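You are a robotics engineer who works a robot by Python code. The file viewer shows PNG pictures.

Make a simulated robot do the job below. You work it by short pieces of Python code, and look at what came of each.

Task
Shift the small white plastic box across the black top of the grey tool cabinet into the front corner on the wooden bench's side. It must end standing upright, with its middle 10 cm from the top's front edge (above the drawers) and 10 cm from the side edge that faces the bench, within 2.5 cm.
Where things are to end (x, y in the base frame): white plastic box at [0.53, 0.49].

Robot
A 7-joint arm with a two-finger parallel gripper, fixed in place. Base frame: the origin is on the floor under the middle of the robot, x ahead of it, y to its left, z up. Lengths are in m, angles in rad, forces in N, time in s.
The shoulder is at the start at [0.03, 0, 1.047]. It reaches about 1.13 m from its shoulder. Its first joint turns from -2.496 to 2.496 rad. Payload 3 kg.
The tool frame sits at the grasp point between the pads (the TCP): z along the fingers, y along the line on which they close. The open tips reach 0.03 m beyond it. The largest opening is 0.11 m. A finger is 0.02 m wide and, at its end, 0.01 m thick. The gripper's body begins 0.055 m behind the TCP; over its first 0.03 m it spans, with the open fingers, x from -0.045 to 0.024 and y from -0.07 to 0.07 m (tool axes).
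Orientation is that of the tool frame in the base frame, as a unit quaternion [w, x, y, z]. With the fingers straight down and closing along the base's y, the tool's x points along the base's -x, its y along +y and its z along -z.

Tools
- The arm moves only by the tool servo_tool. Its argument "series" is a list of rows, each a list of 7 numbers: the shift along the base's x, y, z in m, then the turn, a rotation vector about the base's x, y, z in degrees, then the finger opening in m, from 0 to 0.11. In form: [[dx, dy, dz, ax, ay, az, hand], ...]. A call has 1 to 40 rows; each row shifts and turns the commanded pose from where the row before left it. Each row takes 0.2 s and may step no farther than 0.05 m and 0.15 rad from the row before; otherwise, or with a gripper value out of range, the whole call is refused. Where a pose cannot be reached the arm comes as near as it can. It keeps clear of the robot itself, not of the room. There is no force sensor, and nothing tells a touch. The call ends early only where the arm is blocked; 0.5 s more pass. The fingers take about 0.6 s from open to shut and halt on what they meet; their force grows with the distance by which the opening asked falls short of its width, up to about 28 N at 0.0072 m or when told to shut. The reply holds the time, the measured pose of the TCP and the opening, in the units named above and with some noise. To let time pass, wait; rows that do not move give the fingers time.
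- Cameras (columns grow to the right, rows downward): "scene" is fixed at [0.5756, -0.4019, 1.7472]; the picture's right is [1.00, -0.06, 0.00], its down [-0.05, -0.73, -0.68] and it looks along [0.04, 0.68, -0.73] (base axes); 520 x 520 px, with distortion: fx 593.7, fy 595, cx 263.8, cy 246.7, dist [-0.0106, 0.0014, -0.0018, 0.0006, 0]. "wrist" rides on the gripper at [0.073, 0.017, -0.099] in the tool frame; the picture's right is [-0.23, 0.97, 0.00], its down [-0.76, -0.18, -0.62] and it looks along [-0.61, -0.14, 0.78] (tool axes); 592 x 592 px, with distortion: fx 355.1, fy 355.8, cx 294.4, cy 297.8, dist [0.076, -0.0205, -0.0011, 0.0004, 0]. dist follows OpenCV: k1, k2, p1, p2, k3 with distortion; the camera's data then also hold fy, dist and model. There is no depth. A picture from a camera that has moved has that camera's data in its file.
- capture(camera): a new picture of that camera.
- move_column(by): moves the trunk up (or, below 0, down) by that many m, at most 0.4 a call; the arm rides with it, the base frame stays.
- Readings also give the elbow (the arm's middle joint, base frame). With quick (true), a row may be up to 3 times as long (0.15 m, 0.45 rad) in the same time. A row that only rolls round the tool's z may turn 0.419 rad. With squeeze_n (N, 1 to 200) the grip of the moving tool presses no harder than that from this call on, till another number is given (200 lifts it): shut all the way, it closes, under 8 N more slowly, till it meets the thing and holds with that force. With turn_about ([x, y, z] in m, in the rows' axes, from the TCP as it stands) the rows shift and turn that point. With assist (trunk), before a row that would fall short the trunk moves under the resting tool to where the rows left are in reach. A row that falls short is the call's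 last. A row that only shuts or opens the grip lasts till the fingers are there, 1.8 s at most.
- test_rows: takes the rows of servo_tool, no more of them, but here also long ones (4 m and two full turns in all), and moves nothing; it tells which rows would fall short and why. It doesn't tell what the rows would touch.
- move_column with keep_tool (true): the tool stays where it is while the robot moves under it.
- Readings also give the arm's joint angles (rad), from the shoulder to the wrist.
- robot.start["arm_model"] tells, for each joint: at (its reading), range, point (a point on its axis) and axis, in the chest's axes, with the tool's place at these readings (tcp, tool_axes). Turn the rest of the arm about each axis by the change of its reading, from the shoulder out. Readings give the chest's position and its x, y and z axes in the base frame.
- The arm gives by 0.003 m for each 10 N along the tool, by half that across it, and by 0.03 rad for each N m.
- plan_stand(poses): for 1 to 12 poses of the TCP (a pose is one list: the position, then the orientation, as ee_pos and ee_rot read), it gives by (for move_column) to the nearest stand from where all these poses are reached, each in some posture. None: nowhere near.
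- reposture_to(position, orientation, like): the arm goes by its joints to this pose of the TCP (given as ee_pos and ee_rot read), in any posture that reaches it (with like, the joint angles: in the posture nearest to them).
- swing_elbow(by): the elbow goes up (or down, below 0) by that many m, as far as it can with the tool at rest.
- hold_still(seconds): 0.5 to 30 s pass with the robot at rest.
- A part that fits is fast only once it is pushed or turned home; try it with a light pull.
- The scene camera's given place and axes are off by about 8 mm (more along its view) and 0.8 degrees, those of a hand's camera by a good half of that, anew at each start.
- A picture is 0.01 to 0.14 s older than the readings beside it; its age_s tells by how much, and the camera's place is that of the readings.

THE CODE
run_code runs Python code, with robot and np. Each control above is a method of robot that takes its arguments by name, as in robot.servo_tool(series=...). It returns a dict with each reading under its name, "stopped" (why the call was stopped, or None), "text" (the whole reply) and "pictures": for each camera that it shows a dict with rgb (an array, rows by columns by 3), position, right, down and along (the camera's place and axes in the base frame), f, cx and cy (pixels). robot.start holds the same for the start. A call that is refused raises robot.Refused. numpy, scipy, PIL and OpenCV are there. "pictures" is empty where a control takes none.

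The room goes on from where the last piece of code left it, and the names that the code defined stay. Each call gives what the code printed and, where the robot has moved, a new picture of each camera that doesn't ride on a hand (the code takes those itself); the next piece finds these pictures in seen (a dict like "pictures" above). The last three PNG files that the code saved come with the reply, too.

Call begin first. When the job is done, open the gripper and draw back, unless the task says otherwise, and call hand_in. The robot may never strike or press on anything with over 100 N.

Request:
begin()

```text
The code runs in /workdir/runs/start0.
time_s: 0.0
ee_pos: [0.3314, 0.5613, 1.1863]
ee_rot: [0.0, 0.001, 1.0, 0.0]
finger_gap: 0.1099
joint angles: [-0.993, 0.262, -0.058, 0.209, 0.082, 0.504, 1.072]
elbow: [0.2207, 0.36, 1.4915]
trunk travel left (down, up): [-0.425, 0.065]
chest position: [0.0001, -0.0005, 1.1302]
chest axes: [[1.0, 0.0004, -0.0004], [-0.0004, 1.0, -0.0001], [0.0004, 0.0001, 1.0]]
at 0 s; pictures: scene
```

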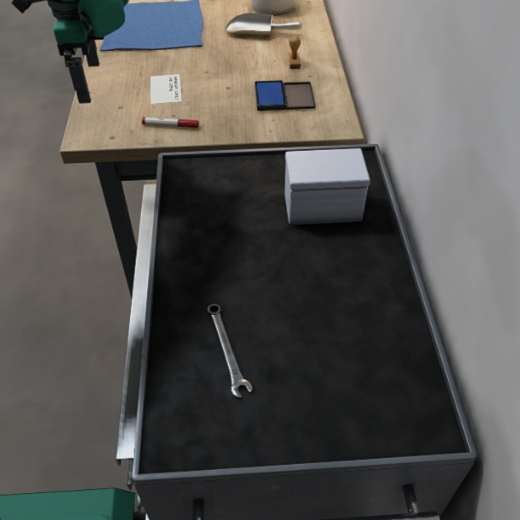

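```python
import cv2, json
from PIL import Image
s=robot.start
for k,v in s.items():
    if k!='pictures': print(k, v)
for k,p in s['pictures'].items():
    print(k,{a:b for a,b in p.items() if a!='rgb'})
def save(p,name,scale=2,crop=None):
    im=p['rgb']
    if crop: im=im[crop[1]:crop[3],crop[0]:crop[2]]
    im=cv2.resize(np.ascontiguousarray(im),None,fx=scale,fy=scale,interpolation=cv2.INTER_CUBIC)
    Image.fromarray(im).save(name)
save(s['pictures']['scene'],'scene0.png',2)
w=robot.capture(camera='wrist')
print(w.keys())
pw=w['pictures']['wrist']
print({a:b for a,b in pw.items() if a!='rgb'})
save(pw,'wrist0.png',1.5)
```

```text
stopped None
text time_s: 0.0
ee_pos: [0.3314, 0.5613, 1.1863]
ee_rot: [0.0, 0.001, 1.0, 0.0]
finger_gap: 0.1099
joint angles: [-0.993, 0.262, -0.058, 0.209, 0.082, 0.504, 1.072]
elbow: [0.2207, 0.36, 1.4915]
trunk travel left (down, up): [-0.425, 0.065]
chest position: [0.0001, -0.0005, 1.1302]
chest axes: [[1.0, 0.0004, -0.0004], [-0.0004, 1.0, -0.0001], [0.0004, 0.0001, 1.0]]
time_s 0.0
ee_pos [0.3314, 0.5613, 1.1863]
ee_rot [0.0, 0.001, 1.0, 0.0]
finger_gap 0.1099
joint angles [-0.993, 0.262, -0.058, 0.209, 0.082, 0.504, 1.072]
elbow [0.2207, 0.36, 1.4915]
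trunk travel left (down, up) [-0.425, 0.065]
chest position [0.0001, -0.0005, 1.1302]
chest axes [[1.0, 0.0004, -0.0004], [-0.0004, 1.0, -0.0001], [0.0004, 0.0001, 1.0]]
arm_model {'at': [-0.99344, 0.26128, -0.05812, 0.20979, 0.08238, 0.50527, 1.07093], 'range': [[-2.46091, 2.46091], [-0.41888, 0.64577], [-0.62832, 0.62832], [-0.29671, 0.64577], [-2.86234, 2.86234], [-0.68068, 0.68068], [-3.00197, 3.00197]], 'point': [[0.0296, -0.0001, -0.0835], [0.0593, 0.0456, 0.1334], [0.1112, 0.1329, 0.2353], [0.2207, 0.3577, 0.3614], [0.2551, 0.4207, 0.3575], [0.3312, 0.5602, 0.2527], [0.3312, 0.5602, 0.1927]], 'axis': [[0.0004, 0.0001, -1.0], [-2.5137, 1.6375, -0.0008], [0.7736, 1.1869, -1.4117], [-3.5077, 1.894, -0.3298], [0.4784, 0.8764, -0.0552], [-2.6332, 1.4374, -0.0007], [0.0002, -0.0001, -1.0]], 'slides': [False, False, False, False, False, False, False], 'tcp': [0.3313, 0.5602, 0.0577], 'tool_axes': [[-1.0, -0.0002, -0.0002], [-0.0002, 1.0, -0.0001], [0.0002, -0.0001, -1.0]]}
scene {'position': array([ 0.5756, -0.4019,  1.7472]), 'right': array([ 0.9979, -0.0642,  0.    ]), 'down': array([-0.0469, -0.7292, -0.6827]), 'along': array([ 0.0438,  0.6812, -0.7307]), 'f': 593.7, 'cx': 263.8, 'cy': 246.7, 'fy': 595.0, 'dist': array([-0.0106,  0.0014, -0.0018,  0.0006,  0.    ]), 'model': 'radial', 'age_s': 0.092}
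wrist {'position': array([0.2576, 0.5769, 1.2842]), 'right': array([ 2.274e-01,  9.738e-01, -3.000e-04]), 'down': array([ 0.761 , -0.1774,  0.624 ]), 'along': array([ 0.6076, -0.1422, -0.7815]), 'f': 355.1, 'cx': 294.4, 'cy': 297.8, 'fy': 355.8, 'dist': array([ 0.076 , -0.0205, -0.0011,  0.0004,  0.    ]), 'model': 'radial', 'age_s': 0.09}
dict_keys(['stopped', 'text', 'taken', 'pictures'])
{'position': array([0.2576, 0.5769, 1.2842]), 'right': array([ 2.274e-01,  9.738e-01, -3.000e-04]), 'down': array([ 0.761 , -0.1774,  0.624 ]), 'along': array([ 0.6076, -0.1422, -0.7815]), 'f': 355.1, 'cx': 294.4, 'cy': 297.8, 'fy': 355.8, 'dist': array([ 0.076 , -0.0205, -0.0011,  0.0004,  0.    ]), 'model': 'radial', 'age_s': 0.09}
at 0 s; pictures: scene0.png, wrist0.png
```

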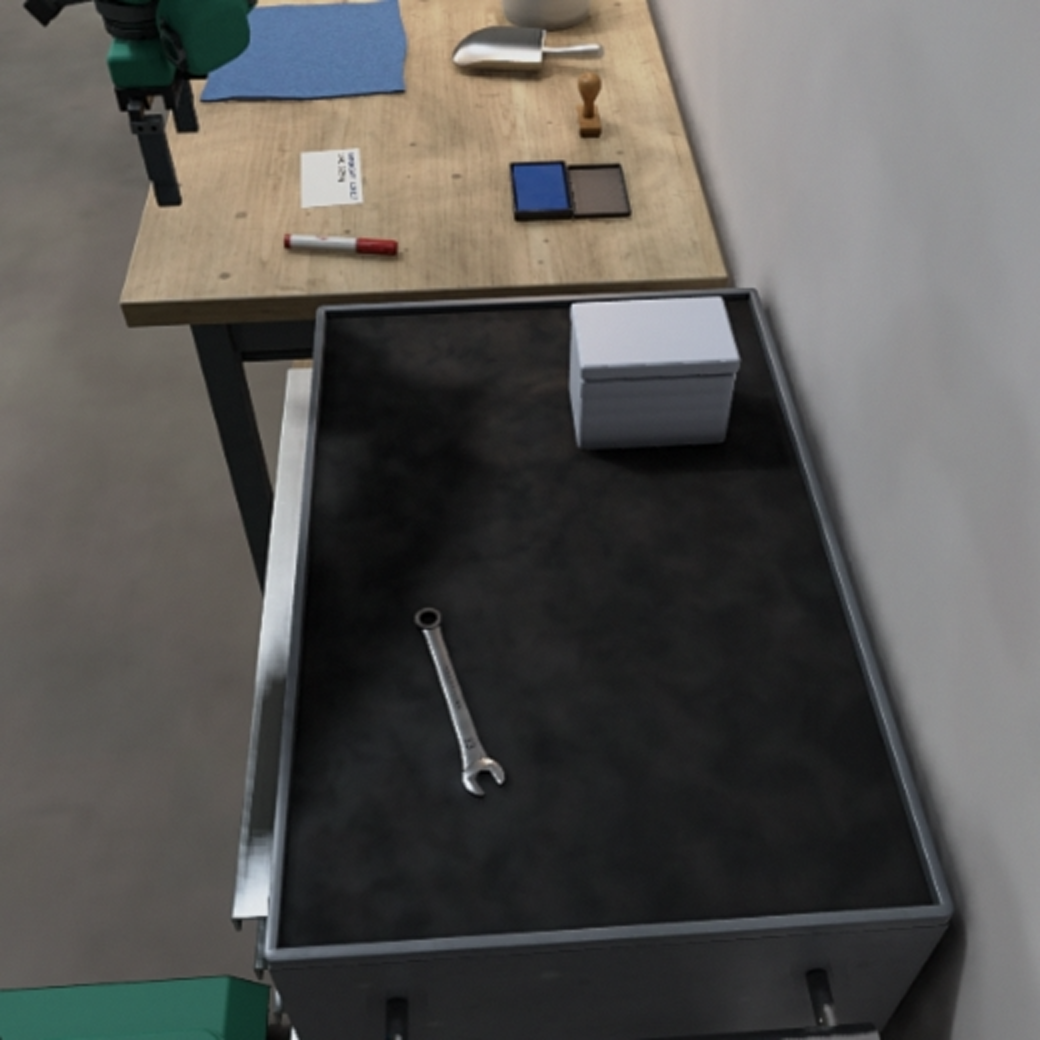

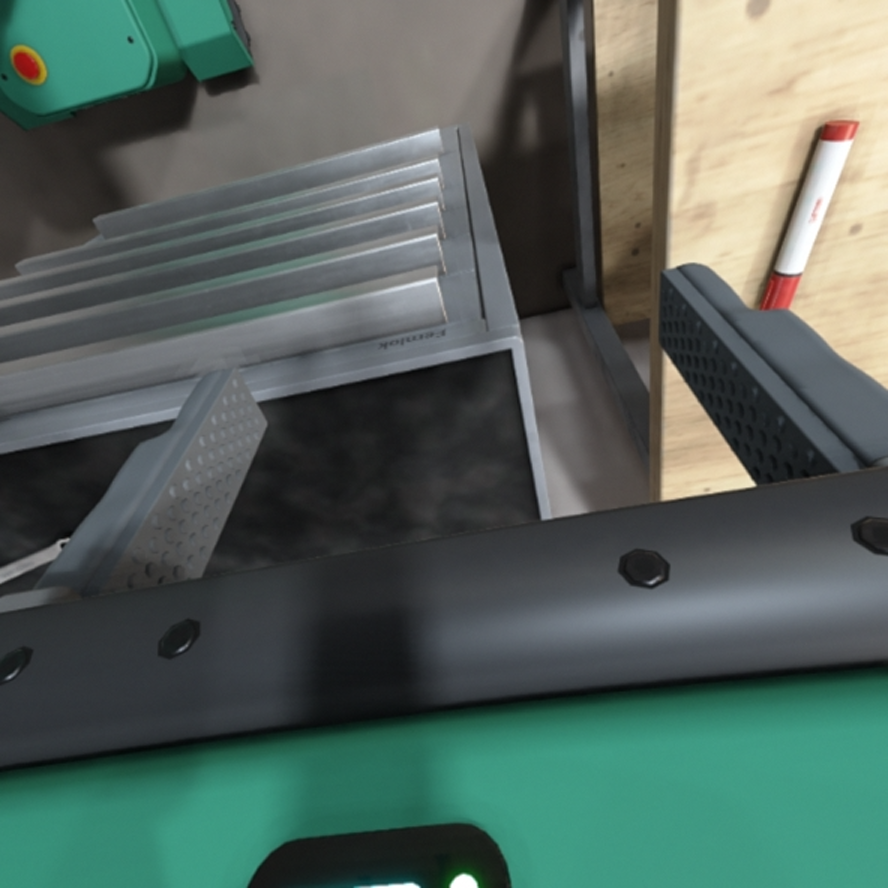

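```python
def K(p): return np.array([[p['f'],0,p['cx']],[0,p.get('fy',p['f']),p['cy']],[0,0,1]])
def Rc(p): return np.array([p['right'],p['down'],p['along']]).T
def ray(p,u,v):
    n=cv2.undistortPoints(np.array([[[u,v]]],float),K(p),np.array(p['dist']))[0,0]
    d=Rc(p)@np.array([n[0],n[1],1]); return np.array(p['position']),d/np.linalg.norm(d)
def onz(p,u,v,z):
    o,d=ray(p,u,v); return o+d*(z-o[2])/d[2]
def proj(p,P):
    P=np.atleast_2d(P); c=(P-p['position'])@Rc(p)
    return cv2.projectPoints(c.astype(float),np.zeros(3),np.zeros(3),K(p),np.array(p['dist']))[0][:,0]
def tri(obs):
    A=np.zeros((3,3));b=np.zeros(3);rs=[]
    for p,u,v in obs:
        o,d=ray(p,u,v);M=np.eye(3)-np.outer(d,d);A+=M;b+=M@o;rs.append((o,M))
    X=np.linalg.solve(A,b);return X,[np.linalg.norm(M@(X-o)) for o,M in rs]
ps=s['pictures']['scene']
np.set_printoptions(precision=4,suppress=True)
X,e=tri([(ps,319/2,309/2),(pw,519/1.5,340/1.5)]);print(X,e)
print('pen',tri([(ps,286/2,241/2),(pw,840/1.5,125/1.5)]))
z=X[2]
for n,(u,v) in dict(fl=(319,309),bl=(755,291),br=(950,912),fr=(268,957)).items(): print(n,onz(ps,u/2,v/2,z))
for n,(u,v) in dict(a=(578,447),b=(725,442)).items(): print(n,onz(ps,u/2,v/2,z-0.01))
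for h in (0.06,0.08,0.1):
  print(h,[onz(ps,u/2,v/2,z-0.01+h) for u,v in [(580,367),(740,361),(722,297),(571,303)]])
save(ps,'box0.png',6,(260,130,400,240))
```

```text
[0.4227 0.5884 0.9788] [np.float64(9.66283483946118e-05), np.float64(9.66283483945784e-05)]
pen (array([0.3647, 0.7836, 0.9267]), [np.float64(0.002718107144956952), np.float64(0.002718107144957164)])
fl [0.4227 0.5885 0.9788]
bl [0.8791 0.5893 0.9788]
br [ 0.8786 -0.0852  0.9788]
fr [ 0.4265 -0.0863  0.9788]
a [0.6729 0.3796 0.9688]
b [0.8106 0.3774 0.9688]
0.06 [array([0.6769, 0.423 , 1.0288]), array([0.8252, 0.4218, 1.0288]), array([0.8253, 0.5174, 1.0288]), array([0.677 , 0.5176, 1.0288])]
0.08 [array([0.6741, 0.4001, 1.0488]), array([0.8182, 0.3989, 1.0488]), array([0.8184, 0.4918, 1.0488]), array([0.6742, 0.492 , 1.0488])]
0.1 [array([0.6712, 0.3771, 1.0688]), array([0.8113, 0.376 , 1.0688]), array([0.8114, 0.4662, 1.0688]), array([0.6714, 0.4664, 1.0688])]
at 0 s; pictures: box0.png
```

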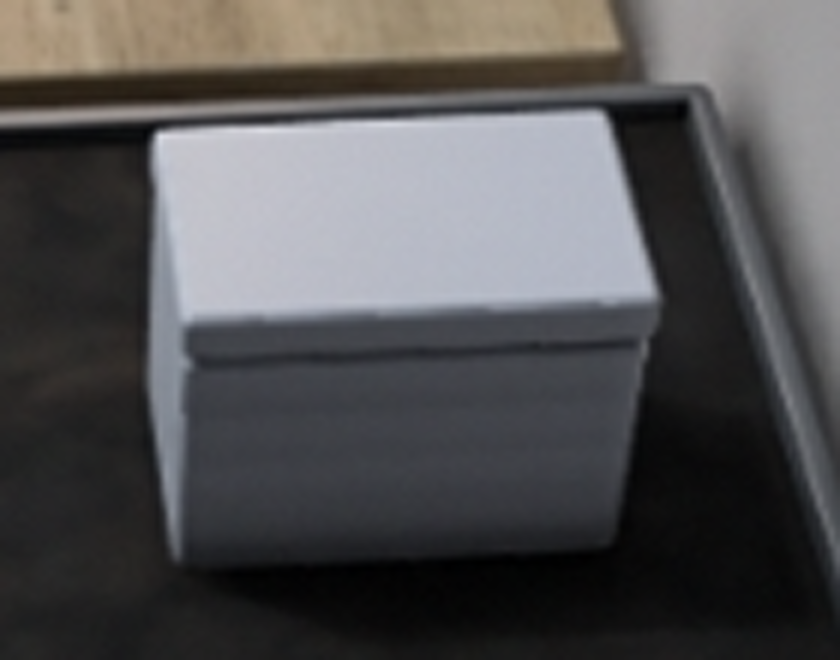

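```python
from scipy.spatial.transform import Rotation as Rot
def rows(d,rv=(0,0,0),hand=0.11,step=0.025,astep=5):
    d=np.array(d,float);rv=np.array(rv,float)
    n=int(max(1,np.ceil(np.linalg.norm(d)/step),np.ceil(np.linalg.norm(rv)/astep)))
    return [list(d/n)+list(rv/n)+[hand] for _ in range(n)]
print(robot.test_rows(series=[[0.33,-0.14,0.02,0,0,0,0.11],[0.08,0,0,0,0,0,0.11],[0,0,-0.17,0,0,0,0.11],[-0.21,0.07,0,0,0,0,0.11],[0,0,0.15,0,0,0,0.11]])['text'])
```

```text
would fall short: row 1, 2, 3, 4 (row 1: joint 6 at its end (1 is at the shoulder); short by 0.074 m and 0.0 rad; another posture of the arm reaches the last pose; with assist the robot looks for a place from which the rows are in reach)
at 0 s; pictures: scene
```

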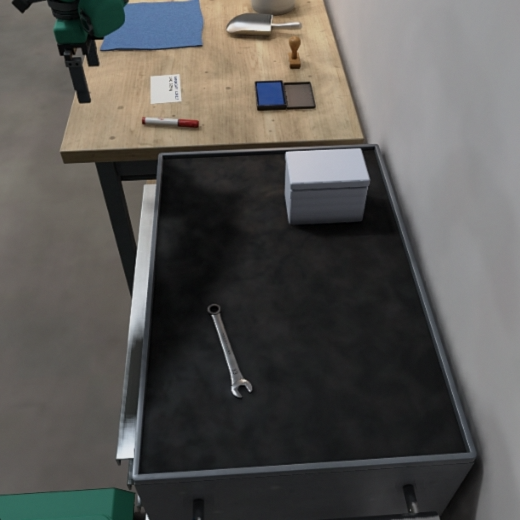

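```python
R0=Rot.from_quat([0.001,1,0,0])
def q(R): x=R.as_quat(); return [x[3],x[0],x[1],x[2]]
def Rq(w): return Rot.from_quat([w[1],w[2],w[3],w[0]])
for lean in (0,10,20,30):
    R=Rot.from_rotvec([0,-lean,0],degrees=True)*R0
    P=[[0.74,0.42,1.04],[0.74,0.42,1.14],[0.53,0.49,1.04],[0.53,0.49,1.14]]
    r=robot.plan_stand(poses=[p+q(R) for p in P]);print(lean,r['text'])
    for p in P[:3]:
        d=np.array(p)-s['ee_pos']
        print('  ',p,robot.test_rows(series=[list(d)+[0,-lean,0,0.11]])['text'])
```

```text
0 by: None
   [0.74, 0.42, 1.04] would fall short: row 1 (row 1: joint 6 at its end (1 is at the shoulder); short by 0.112 m and 0.0 rad; no clear posture reaches the last pose from here; it does with the tool turned by [0.192, -0.192, 0.0] rad about the base axes; with assist the robot looks for a place from which the rows are in reach)
   [0.74, 0.42, 1.14] would fall short: row 1 (row 1: joint 6 at its end (1 is at the shoulder); short by 0.143 m and 0.0 rad; no clear posture reaches the last pose from here; it does with the tool turned by [0.367, -0.367, 0.0] rad about the base axes; with assist the robot looks for a place from which the rows are in reach)
   [0.53, 0.49, 1.04] every row is in reach
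10 by: None
   [0.74, 0.42, 1.04] would fall short: row 1 (row 1: the arm can't take that pose from this posture; short by 0.049 m and 0.017 rad; no clear posture reaches the last pose from here; it does with the tool turned by [0.262, 0.0, 0.052] rad about the base axes; with assist the robot looks for a place from which the rows are in reach)
   [0.74, 0.42, 1.14] would fall short: row 1 (row 1: joint 6 at its end (1 is at the shoulder); short by 0.088 m and 0.035 rad; no clear posture reaches the last pose from here; it does with the tool turned by [0.175, -0.192, 0.035] rad about the base axes; with assist the robot looks for a place from which the rows are in reach)
   [0.53, 0.49, 1.04] every row is in reach
20 by: None
   [0.74, 0.42, 1.04] every row is in reach
   [0.74, 0.42, 1.14] would fall short: row 1 (row 1: the arm can't take that pose from this posture; short by 0.013 m and 0.017 rad; the last pose is in reach with the trunk moved by 0.05 m; with assist the robot looks for a place from which the rows are in reach)
   [0.53, 0.49, 1.04] every row is in reach
30 by: 0.0
   [0.74, 0.42, 1.04] every row is in reach
   [0.74, 0.42, 1.14] every row is in reach
   [0.53, 0.49, 1.04] every row is in reach
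at 0 s; pictures: scene
```

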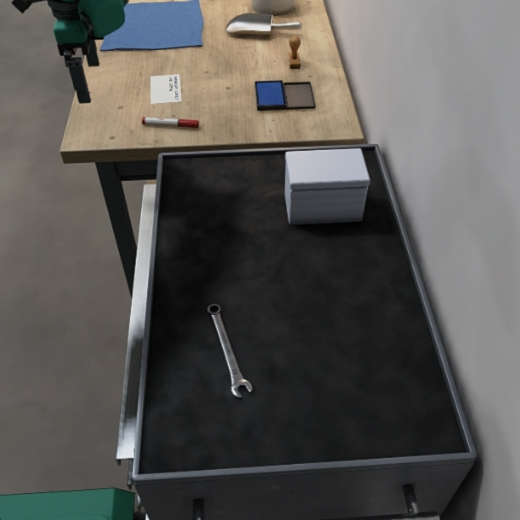

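```python
def show(r): print(r['text'])
def wrist(name,scale=1.5):
    p=robot.capture(camera='wrist')['pictures']['wrist'];save(p,name,scale);return p
R30=Rot.from_rotvec([0,-30,0],degrees=True)*R0
se=rows(np.array([0.56,0.43,1.19])-s['ee_pos'],(0,-30,0),step=0.02)
print(robot.test_rows(series=se)['text'])
r=robot.servo_tool(series=se);show(r)
w1=wrist('w1.png')
```

```text
every row is in reach
time_s: 4.0
ee_pos: [0.5614, 0.4281, 1.1918]
ee_rot: [0.258, -0.001, 0.966, -0.001]
finger_gap: 0.1099
joint angles: [-0.649, 0.216, -0.148, 0.302, -0.199, 0.309, 0.965]
elbow: [0.2752, 0.2865, 1.4963]
joints allow a turn about the tool's z of: [2.094, -4.014]
trunk travel left (down, up): [-0.425, 0.065]
chest position: [0.0002, -0.0006, 1.1302]
chest axes: [[1.0, 0.0003, -0.0004], [-0.0003, 1.0, 0.0], [0.0004, 0.0, 1.0]]
at 4 s; pictures: scene, w1.png
```

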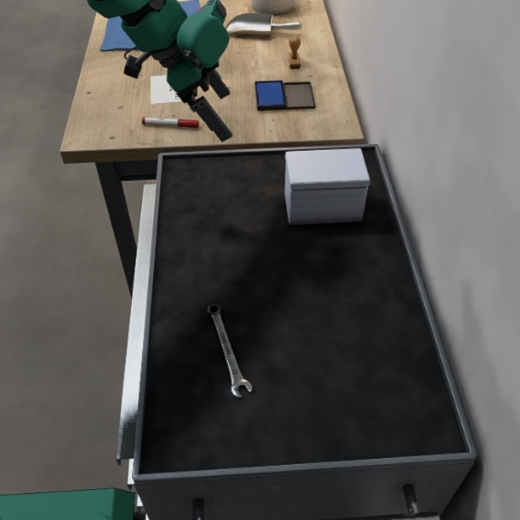

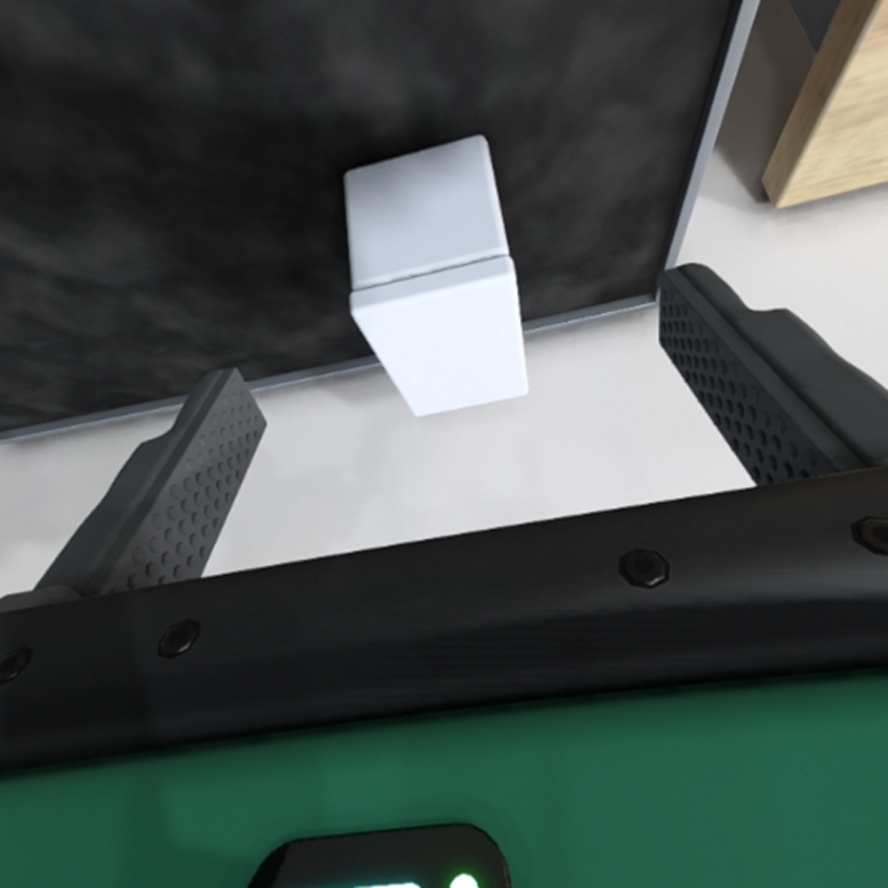

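```python
save(w1,'w1c.png',4,(210,70,380,300))
sc=seen['scene']
def S(u,v): return (ps,260+(u+.5)/6-.5,130+(v+.5)/6-.5)
def W(u,v,p=None): return (p or w1,(u+.5)/1.5-.5,(v+.5)/1.5-.5)
C={'top_near_-y':(S(183,322),W(351,309)),'top_near_+y':(S(154,131),W(516,273)),'top_far_-y':(S(661,298),W(416,416)),'top_far_+y':(S(607,110),W(528,393)),'bot_near_-y':(S(174,564),W(344,173))}
for k,o in C.items(): print(k,tri(o))
print('back corner', onz(*W(660,300),0.9788))
for u,v in [(760,0),(675,262),(0,443),(640,308)]: print(onz(*W(u,v),0.9788))
```

```text
top_near_-y (array([0.6688, 0.3748, 1.0673]), [np.float64(0.003971721293746233), np.float64(0.003971721293746277)])
top_near_+y (array([0.6684, 0.461 , 1.0686]), [np.float64(0.0041994852210439785), np.float64(0.004199485221044116)])
top_far_-y (array([0.8088, 0.3753, 1.0669]), [np.float64(0.004617534951431988), np.float64(0.004617534951431981)])
top_far_+y (array([0.8083, 0.4618, 1.0669]), [np.float64(0.005665339306903093), np.float64(0.005665339306902961)])
bot_near_-y (array([0.6697, 0.3748, 0.9711]), [np.float64(0.0025589631775807184), np.float64(0.0025589631775807084)])
back corner [0.8524 0.5804 0.9788]
[0.6338 0.5837 0.9788]
[0.8063 0.583  0.9788]
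[ 0.8665 -0.065   0.9788]
[0.8577 0.5653 0.9788]
at 4 s; pictures: w1c.png
```

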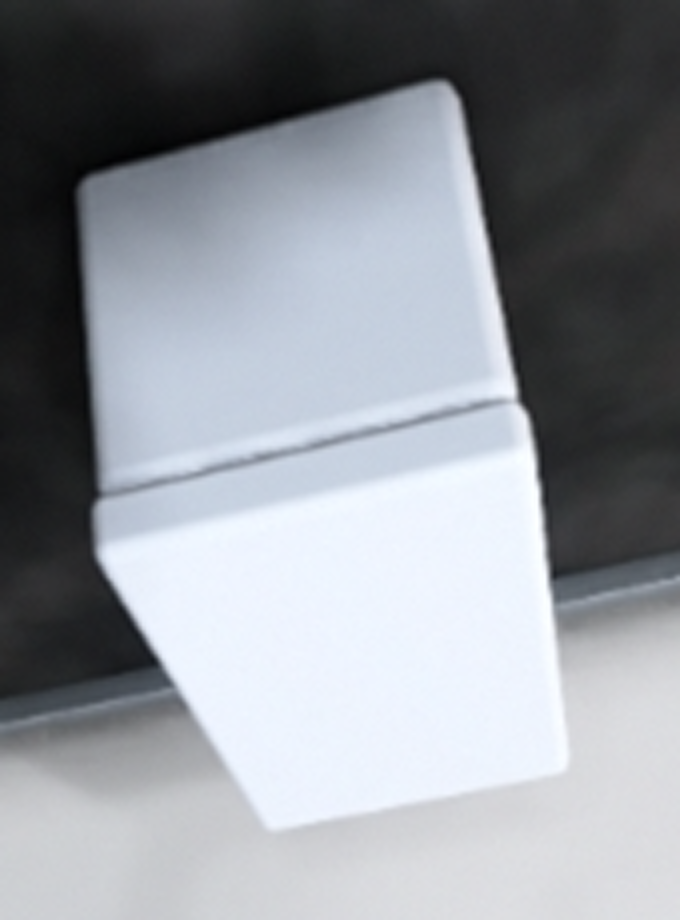

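```python
def go(target,hand=0.11,step=0.015,**kw):
    global r
    d=np.array(target)-np.array(r['ee_pos'])
    se=rows(d,hand=hand,step=step)
    t=robot.test_rows(series=se)['text']
    if 'every row' not in t: print(t); return
    r=robot.servo_tool(series=se,**kw); print(r['stopped'],r['ee_pos'],r['ee_rot'],r['finger_gap'],r['joint angles'])
go([0.63,0.418,1.15]); w2=wrist('w2.png')
go([0.685,0.418,1.13]); w3=wrist('w3.png')
```

```text
None [0.6271, 0.4181, 1.149] [0.257, -0.001, 0.966, -0.001] 0.1099 [-0.574, 0.271, -0.129, 0.264, -0.243, 0.3, 0.911]
None [0.6852, 0.4202, 1.1314] [0.258, -0.001, 0.966, -0.001] 0.1099 [-0.532, 0.328, -0.108, 0.195, -0.267, 0.33, 0.841]
at 8 s; pictures: scene, w2.png, w3.png
```

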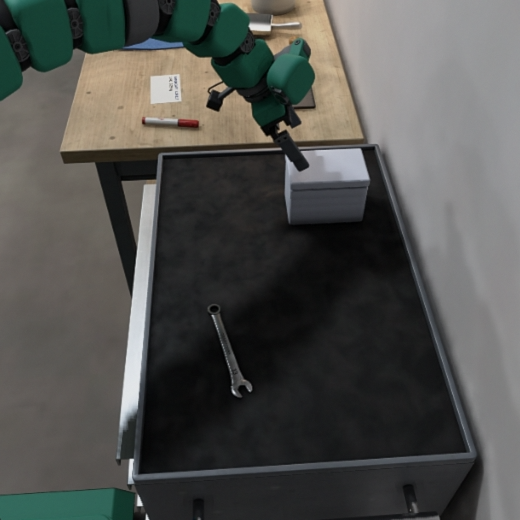

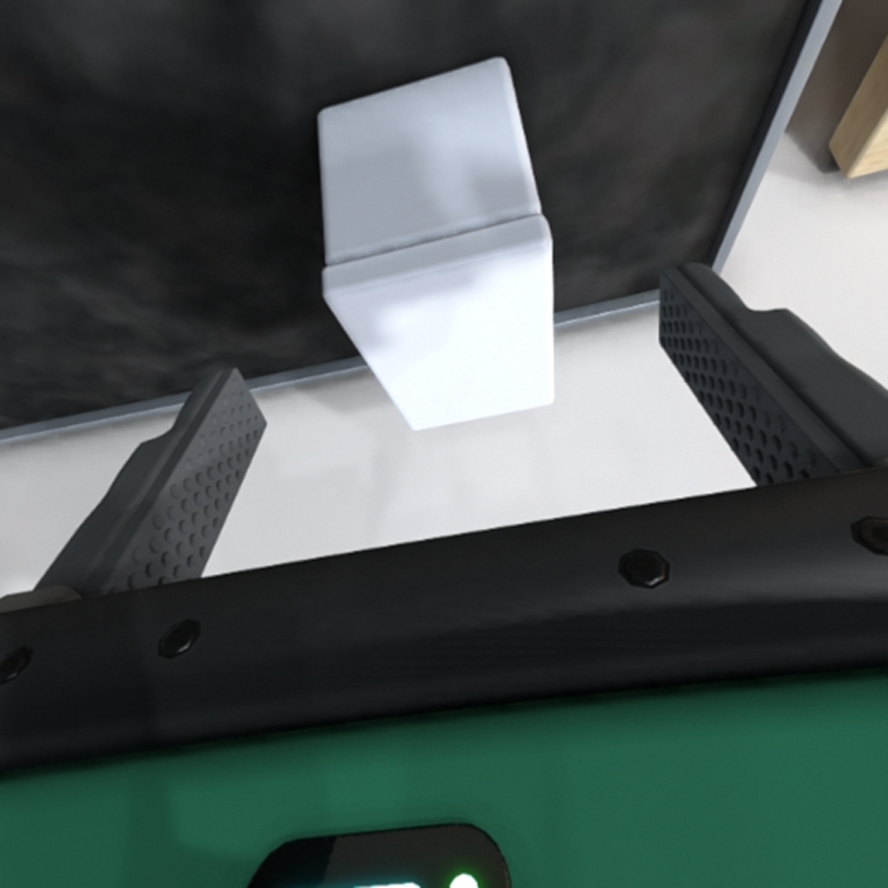

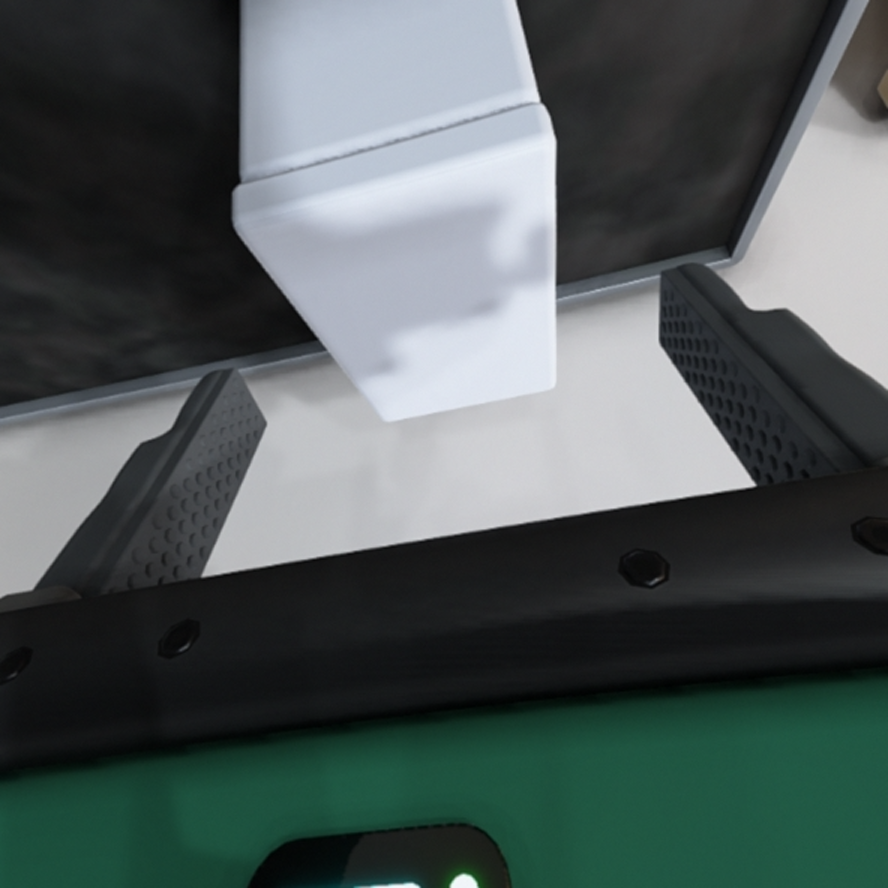

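```python
C={'top_near_-y':(W(351,309),W(323,293,w2),W(233,222,w3)),'top_near_+y':(W(516,273),W(552,238,w2),W(556,138,w3)),'top_far_-y':(W(416,416),W(415,430,w2),W(386,421,w3)),'top_far_+y':(W(528,393),W(554,402,w2),W(556,386,w3)),'bot-y':(W(344,173),W(318,111,w2)),'bot+y':(W(486,134),W(505,55,w2))}
for k,o in C.items(): print(k,tri(o))
Rt=Rq(r['ee_rot']).as_matrix();T=np.array(r['ee_pos'])
for y in(-.055,.055):
    for x in (-.01,.01): print(x,y,(proj(w3,T+Rt@np.array([x,y,.03]))+.5)*1.5-.5)
for u,v in [(237,368),(267,422),(661,272),(659,343)]:
    o,d=ray(*W(u,v,w3)); o=Rt.T@(o-T); d=Rt.T@d; print(o+d*(0.03-o[2])/d[2])
```

```text
top_near_-y (array([0.6829, 0.3674, 1.0522]), [np.float64(0.0005279556369403492), np.float64(0.00034025497316098665), np.float64(0.0002689187546724713)])
top_near_+y (array([0.6811, 0.4602, 1.0539]), [np.float64(0.00037302959242312074), np.float64(0.00024911696093987023), np.float64(0.0004741169340922831)])
top_far_-y (array([0.8258, 0.3696, 1.0544]), [np.float64(0.0005549538116255436), np.float64(0.0005156920967416123), np.float64(0.0001227220668633385)])
top_far_+y (array([0.8002, 0.4588, 1.0656]), [np.float64(9.664353536749987e-05), np.float64(0.00020940108261237734), np.float64(0.00030491293461045837)])
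bot-y (array([0.6773, 0.371 , 0.9581]), [np.float64(0.00037477073020014153), np.float64(0.0003747707302001043)])
bot+y (array([0.6773, 0.4575, 0.9573]), [np.float64(0.00033266497191994664), np.float64(0.0003326649719200693)])
-0.01 -0.055 [[271.2342 438.5041]]
0.01 -0.055 [[240.1547 382.5832]]
-0.01 0.055 [[648.6793 364.3311]]
0.01 0.055 [[649.8472 294.4965]]
[ 0.0144 -0.0537  0.03  ]
[-0.0041 -0.0536  0.03  ]
[0.0151 0.0574 0.03  ]
[-0.0041  0.0575  0.03  ]
at 8 s; pictures: none, as the robot has not moved
```

```python
go([0.705,0.414,1.108],step=0.01); w4=wrist('w4.png')
```

```text
None [0.704, 0.412, 1.1076] [0.257, -0.001, 0.966, -0.001] 0.1099 [-0.515, 0.347, -0.103, 0.183, -0.281, 0.323, 0.827]
at 9 s; pictures: scene, w4.png
```

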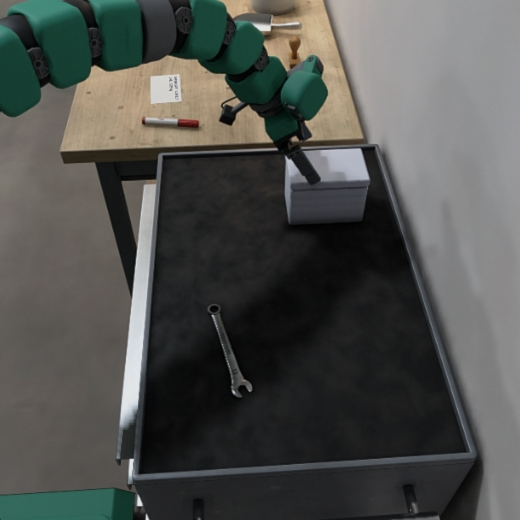

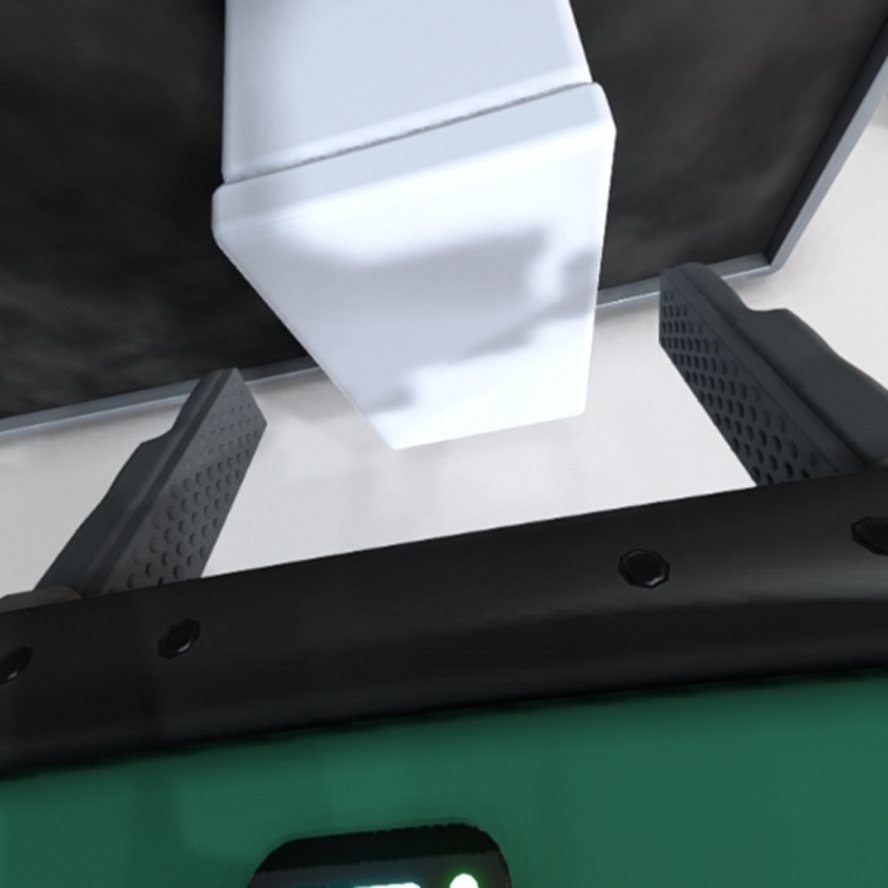

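```python
from scipy.optimize import least_squares
def adj(p,x):
    p=dict(p);R=Rc(p);p['position']=p['position']+R@x[:3];R=R@Rot.from_rotvec(x[3:6]).as_matrix()
    p['right'],p['down'],p['along']=R.T;return p
pts={'tn-':[S(183,322),W(351,309),W(323,293,w2),W(233,222,w3),W(213,233,w4)],
'tn+':[S(154,131),W(516,273),W(552,238,w2),W(556,138,w3),W(616,128,w4)],
'tf-':[S(661,298),W(416,416),W(415,430,w2),W(386,421,w3),W(393,449,w4)],
'tf+':[S(607,110),W(528,393),W(554,402,w2),W(556,386,w3),W(584,412,w4)],
'b-':[S(174,564),W(344,173),W(318,111,w2)],
'b+':[W(486,134),W(505,55,w2)],
'cab_fl':[(ps,319/2,309/2),W(519,340,pw)],
'cab_bl':[S(703,90),W(737,260,w3),W(775,267,w4)],
'pen':[(ps,286/2,241/2),W(840,125,pw)]}
names=list(pts);X0=np.concatenate([tri(pts[k])[0] for k in names])
Rt=Rq(r['ee_rot']).as_matrix();T=np.array(r['ee_pos'])
tips=[((.01,-.055),(237,368)),((-.01,-.055),(267,422)),((.01,.055),(661,272)),((-.01,.055),(659,343))]
def res(x):
    o=[x[:3]/.006,x[3:6]/.01,x[6:9]/.003,x[9:12]/.006]
    for i,k in enumerate(names):
        for p,u,v in pts[k]:
            pp=adj(p,x[:6] if p is ps else x[6:12]);o.append((proj(pp,x[12+3*i:15+3*i])[0]-[u,v])/(1 if p is ps else 2))
    for (a,b),(u,v) in tips:
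        o.append((proj(adj(w4,x[6:12]),T+Rt@[a,b,.03])[0]-W(u,v)[1:])/4)
    return np.concatenate(o)
f=least_squares(res,np.r_[np.zeros(12),X0]);cal=f.x[:12];print(cal,f.cost)
for i,k in enumerate(names):print(k,f.x[12+3*i:15+3*i])
```

```text
[ 0.003   0.0025  0.0004 -0.0088  0.008   0.001  -0.0007  0.0038  0.0037
 -0.0031  0.      0.0017] 6.623134862445602
tn- [0.682  0.368  1.0605]
tn+ [0.6828 0.4579 1.0596]
tf- [0.8222 0.3694 1.0615]
tf+ [0.8224 0.4582 1.0604]
b- [0.6829 0.3693 0.9605]
b+ [0.6813 0.4555 0.9619]
cab_fl [0.4355 0.5863 0.9636]
cab_bl [0.8936 0.5911 0.9619]
pen [0.3768 0.7949 0.9008]
at 9 s; pictures: none, as the robot has not moved
```

```python
go([0.728,0.4135,1.075],step=0.007); w5=wrist('w5.png')
```

```text
None [0.7305, 0.415, 1.0738] [0.257, 0.0, 0.966, -0.001] 0.1099 [-0.497, 0.387, -0.099, 0.148, -0.298, 0.33, 0.81]
at 11 s; pictures: scene, w5.png
```

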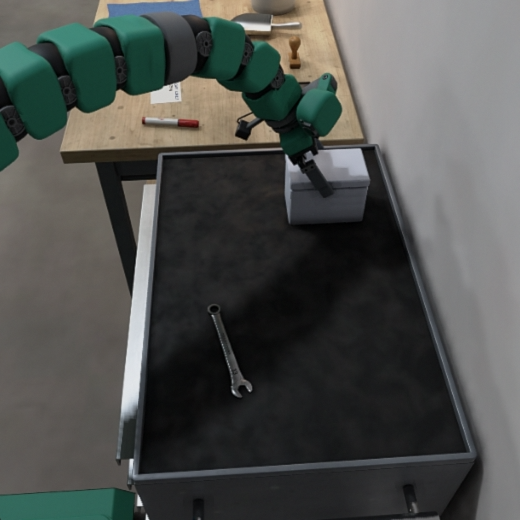

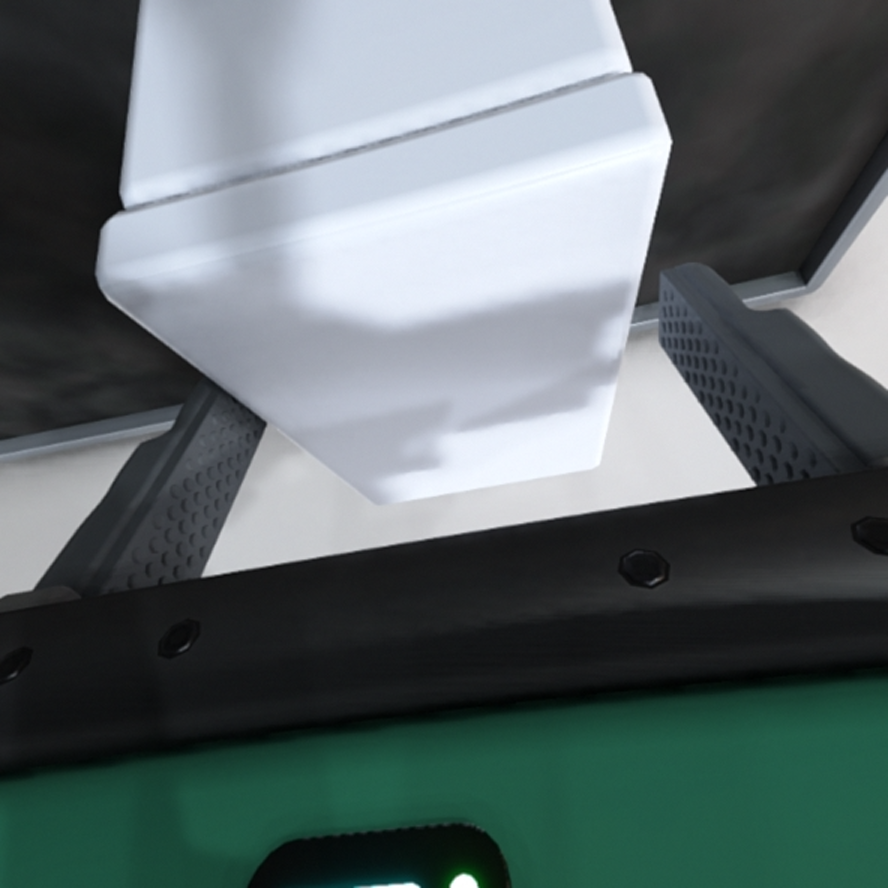

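```python
for u,v in [(98,283),(672,143),(378,505),(599,465)]: print(onz(adj(w5,cal[6:]),*W(u,v)[1:],1.06))
go([0.746,0.414,1.042],step=0.007); w6=wrist('w6.png')
p=robot.capture(camera='scene')['pictures']['scene'];save(p,'sc6.png',5,(220,70,400,240))
```

```text
[0.6834 0.366  1.06  ]
[0.6838 0.4571 1.06  ]
[0.8305 0.3666 1.06  ]
[0.827  0.4578 1.06  ]
None [0.7452, 0.413, 1.0442] [0.258, -0.001, 0.966, -0.001] 0.1099 [-0.485, 0.414, -0.096, 0.133, -0.314, 0.325, 0.806]
at 12 s; pictures: scene, w6.png, sc6.png
```

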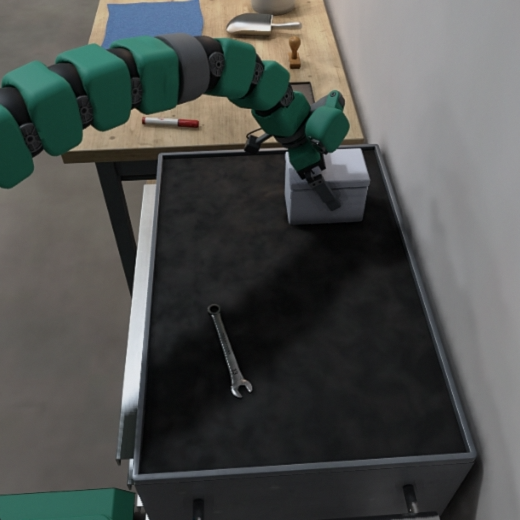

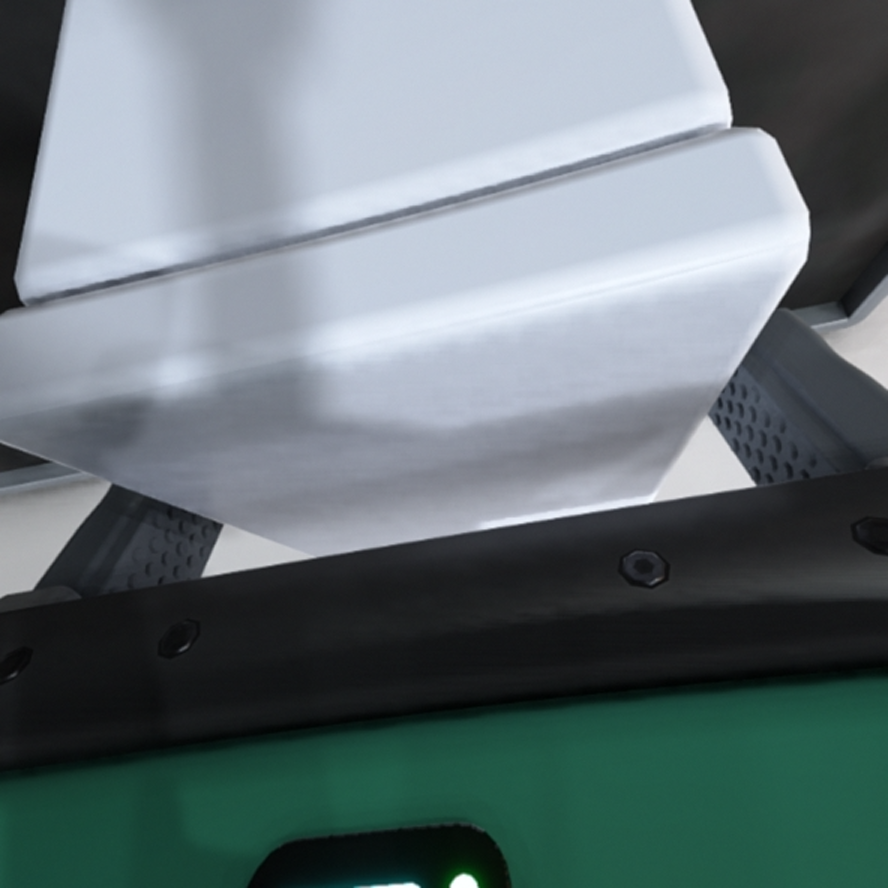

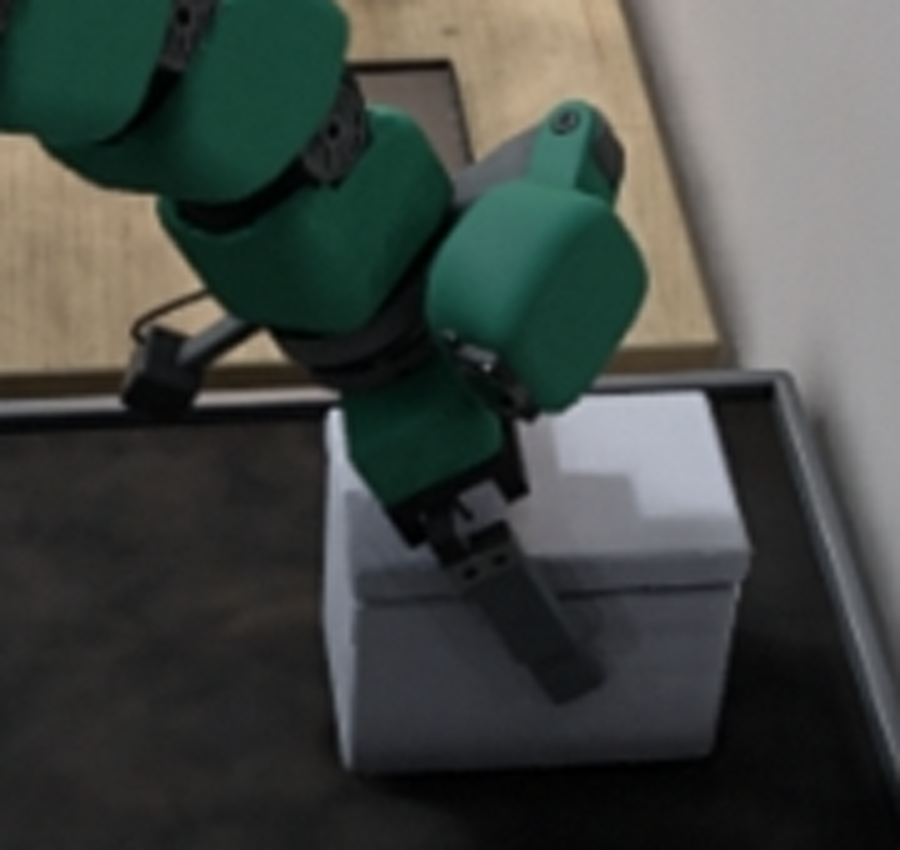

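```python
r=robot.servo_tool(series=[[0,0,0,0,0,0,0.10],[0,0,0,0,0,0,0.0],[0,0,0,0,0,0,0.0]],squeeze_n=18);show(r)
w7=wrist('w7.png')
p=robot.capture(camera='scene')['pictures']['scene'];save(p,'sc7.png',5,(220,70,400,240))
```

```text
time_s: 14.0
ee_pos: [0.7448, 0.4145, 1.0421]
ee_rot: [0.257, -0.001, 0.966, -0.001]
finger_gap: 0.09
joint angles: [-0.485, 0.415, -0.096, 0.131, -0.312, 0.326, 0.805]
elbow: [0.4419, 0.2847, 1.3286]
joints allow a turn about the tool's z of: [2.443, -3.84]
trunk travel left (down, up): [-0.425, 0.065]
chest position: [0.0005, -0.0005, 1.1302]
chest axes: [[1.0, -0.0001, -0.0007], [0.0001, 1.0, 0.0], [0.0007, 0.0, 1.0]]
at 14 s; pictures: scene, w7.png, sc7.png
```

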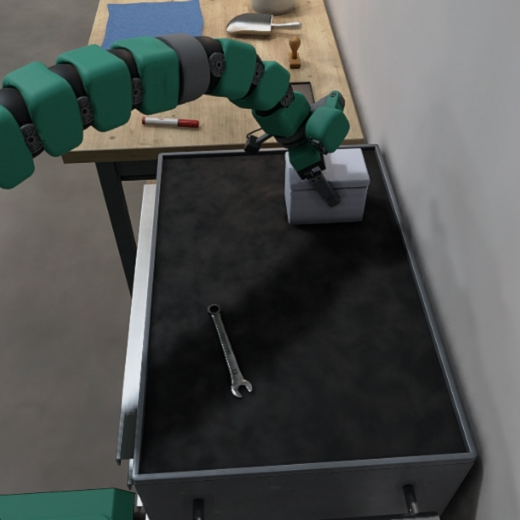

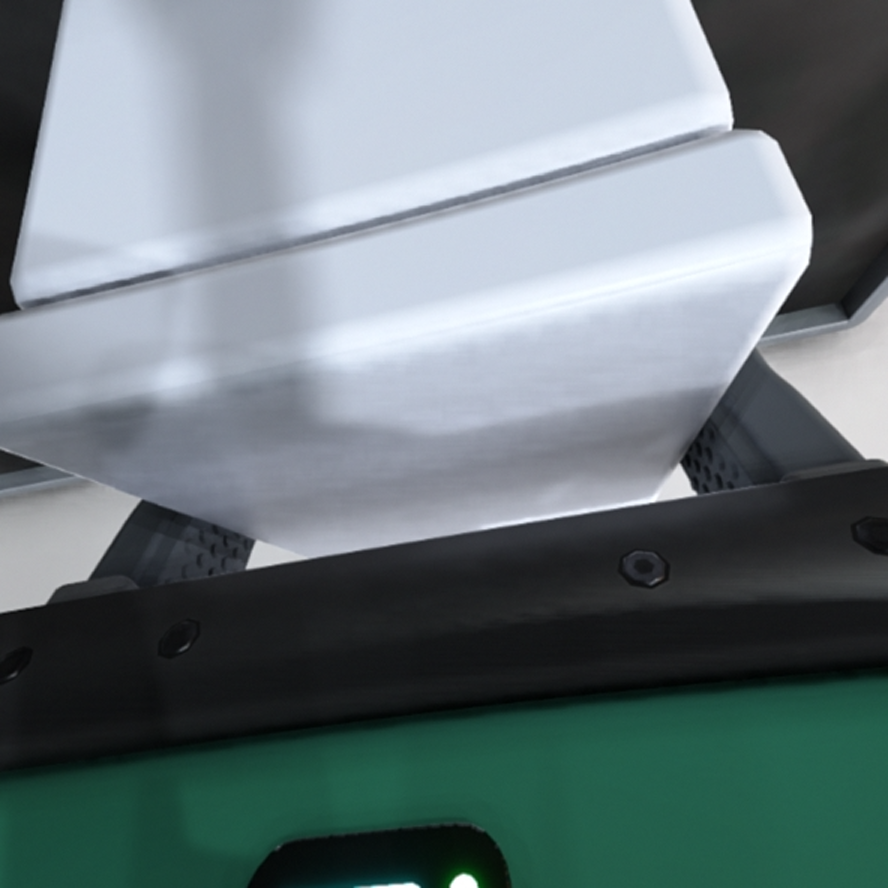

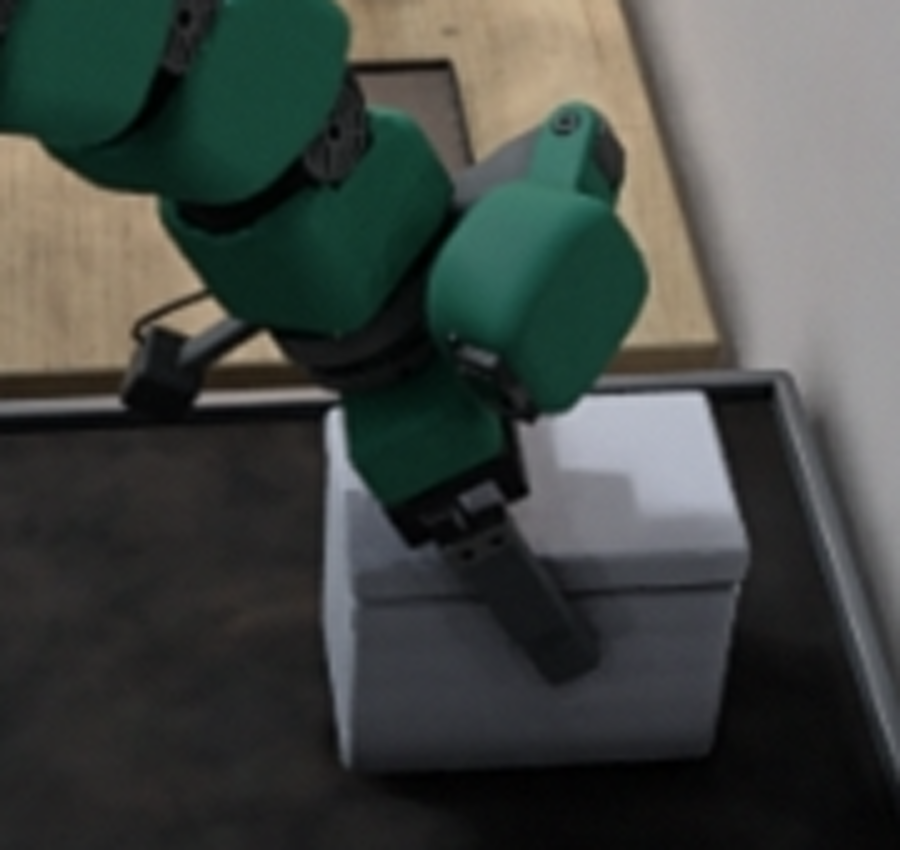

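```python
print(robot.test_rows(series=[[-0.222,0.077,0.001,0,0,0,0]])['text'])
r=robot.servo_tool(series=[[0,0,0.001,0,0,0,0]]+rows([-0.03,0.0104,0],hand=0,step=0.005));show(r)
w8=wrist('w8.png')
p=robot.capture(camera='scene')['pictures']['scene'];save(p,'sc8.png',5,(220,70,400,240))
```

```text
every row is in reach
time_s: 16.0
ee_pos: [0.7156, 0.4232, 1.0425]
ee_rot: [0.257, 0.0, 0.966, -0.001]
finger_gap: 0.09
joint angles: [-0.501, 0.389, -0.115, 0.173, -0.319, 0.302, 0.881]
elbow: [0.4209, 0.2896, 1.3419]
joints allow a turn about the tool's z of: [2.443, -3.84]
trunk travel left (down, up): [-0.425, 0.065]
chest position: [0.0005, -0.0005, 1.1302]
chest axes: [[1.0, -0.0001, -0.0007], [0.0001, 1.0, -0.0001], [0.0007, 0.0001, 1.0]]
at 16 s; pictures: scene, w8.png, sc8.png
```

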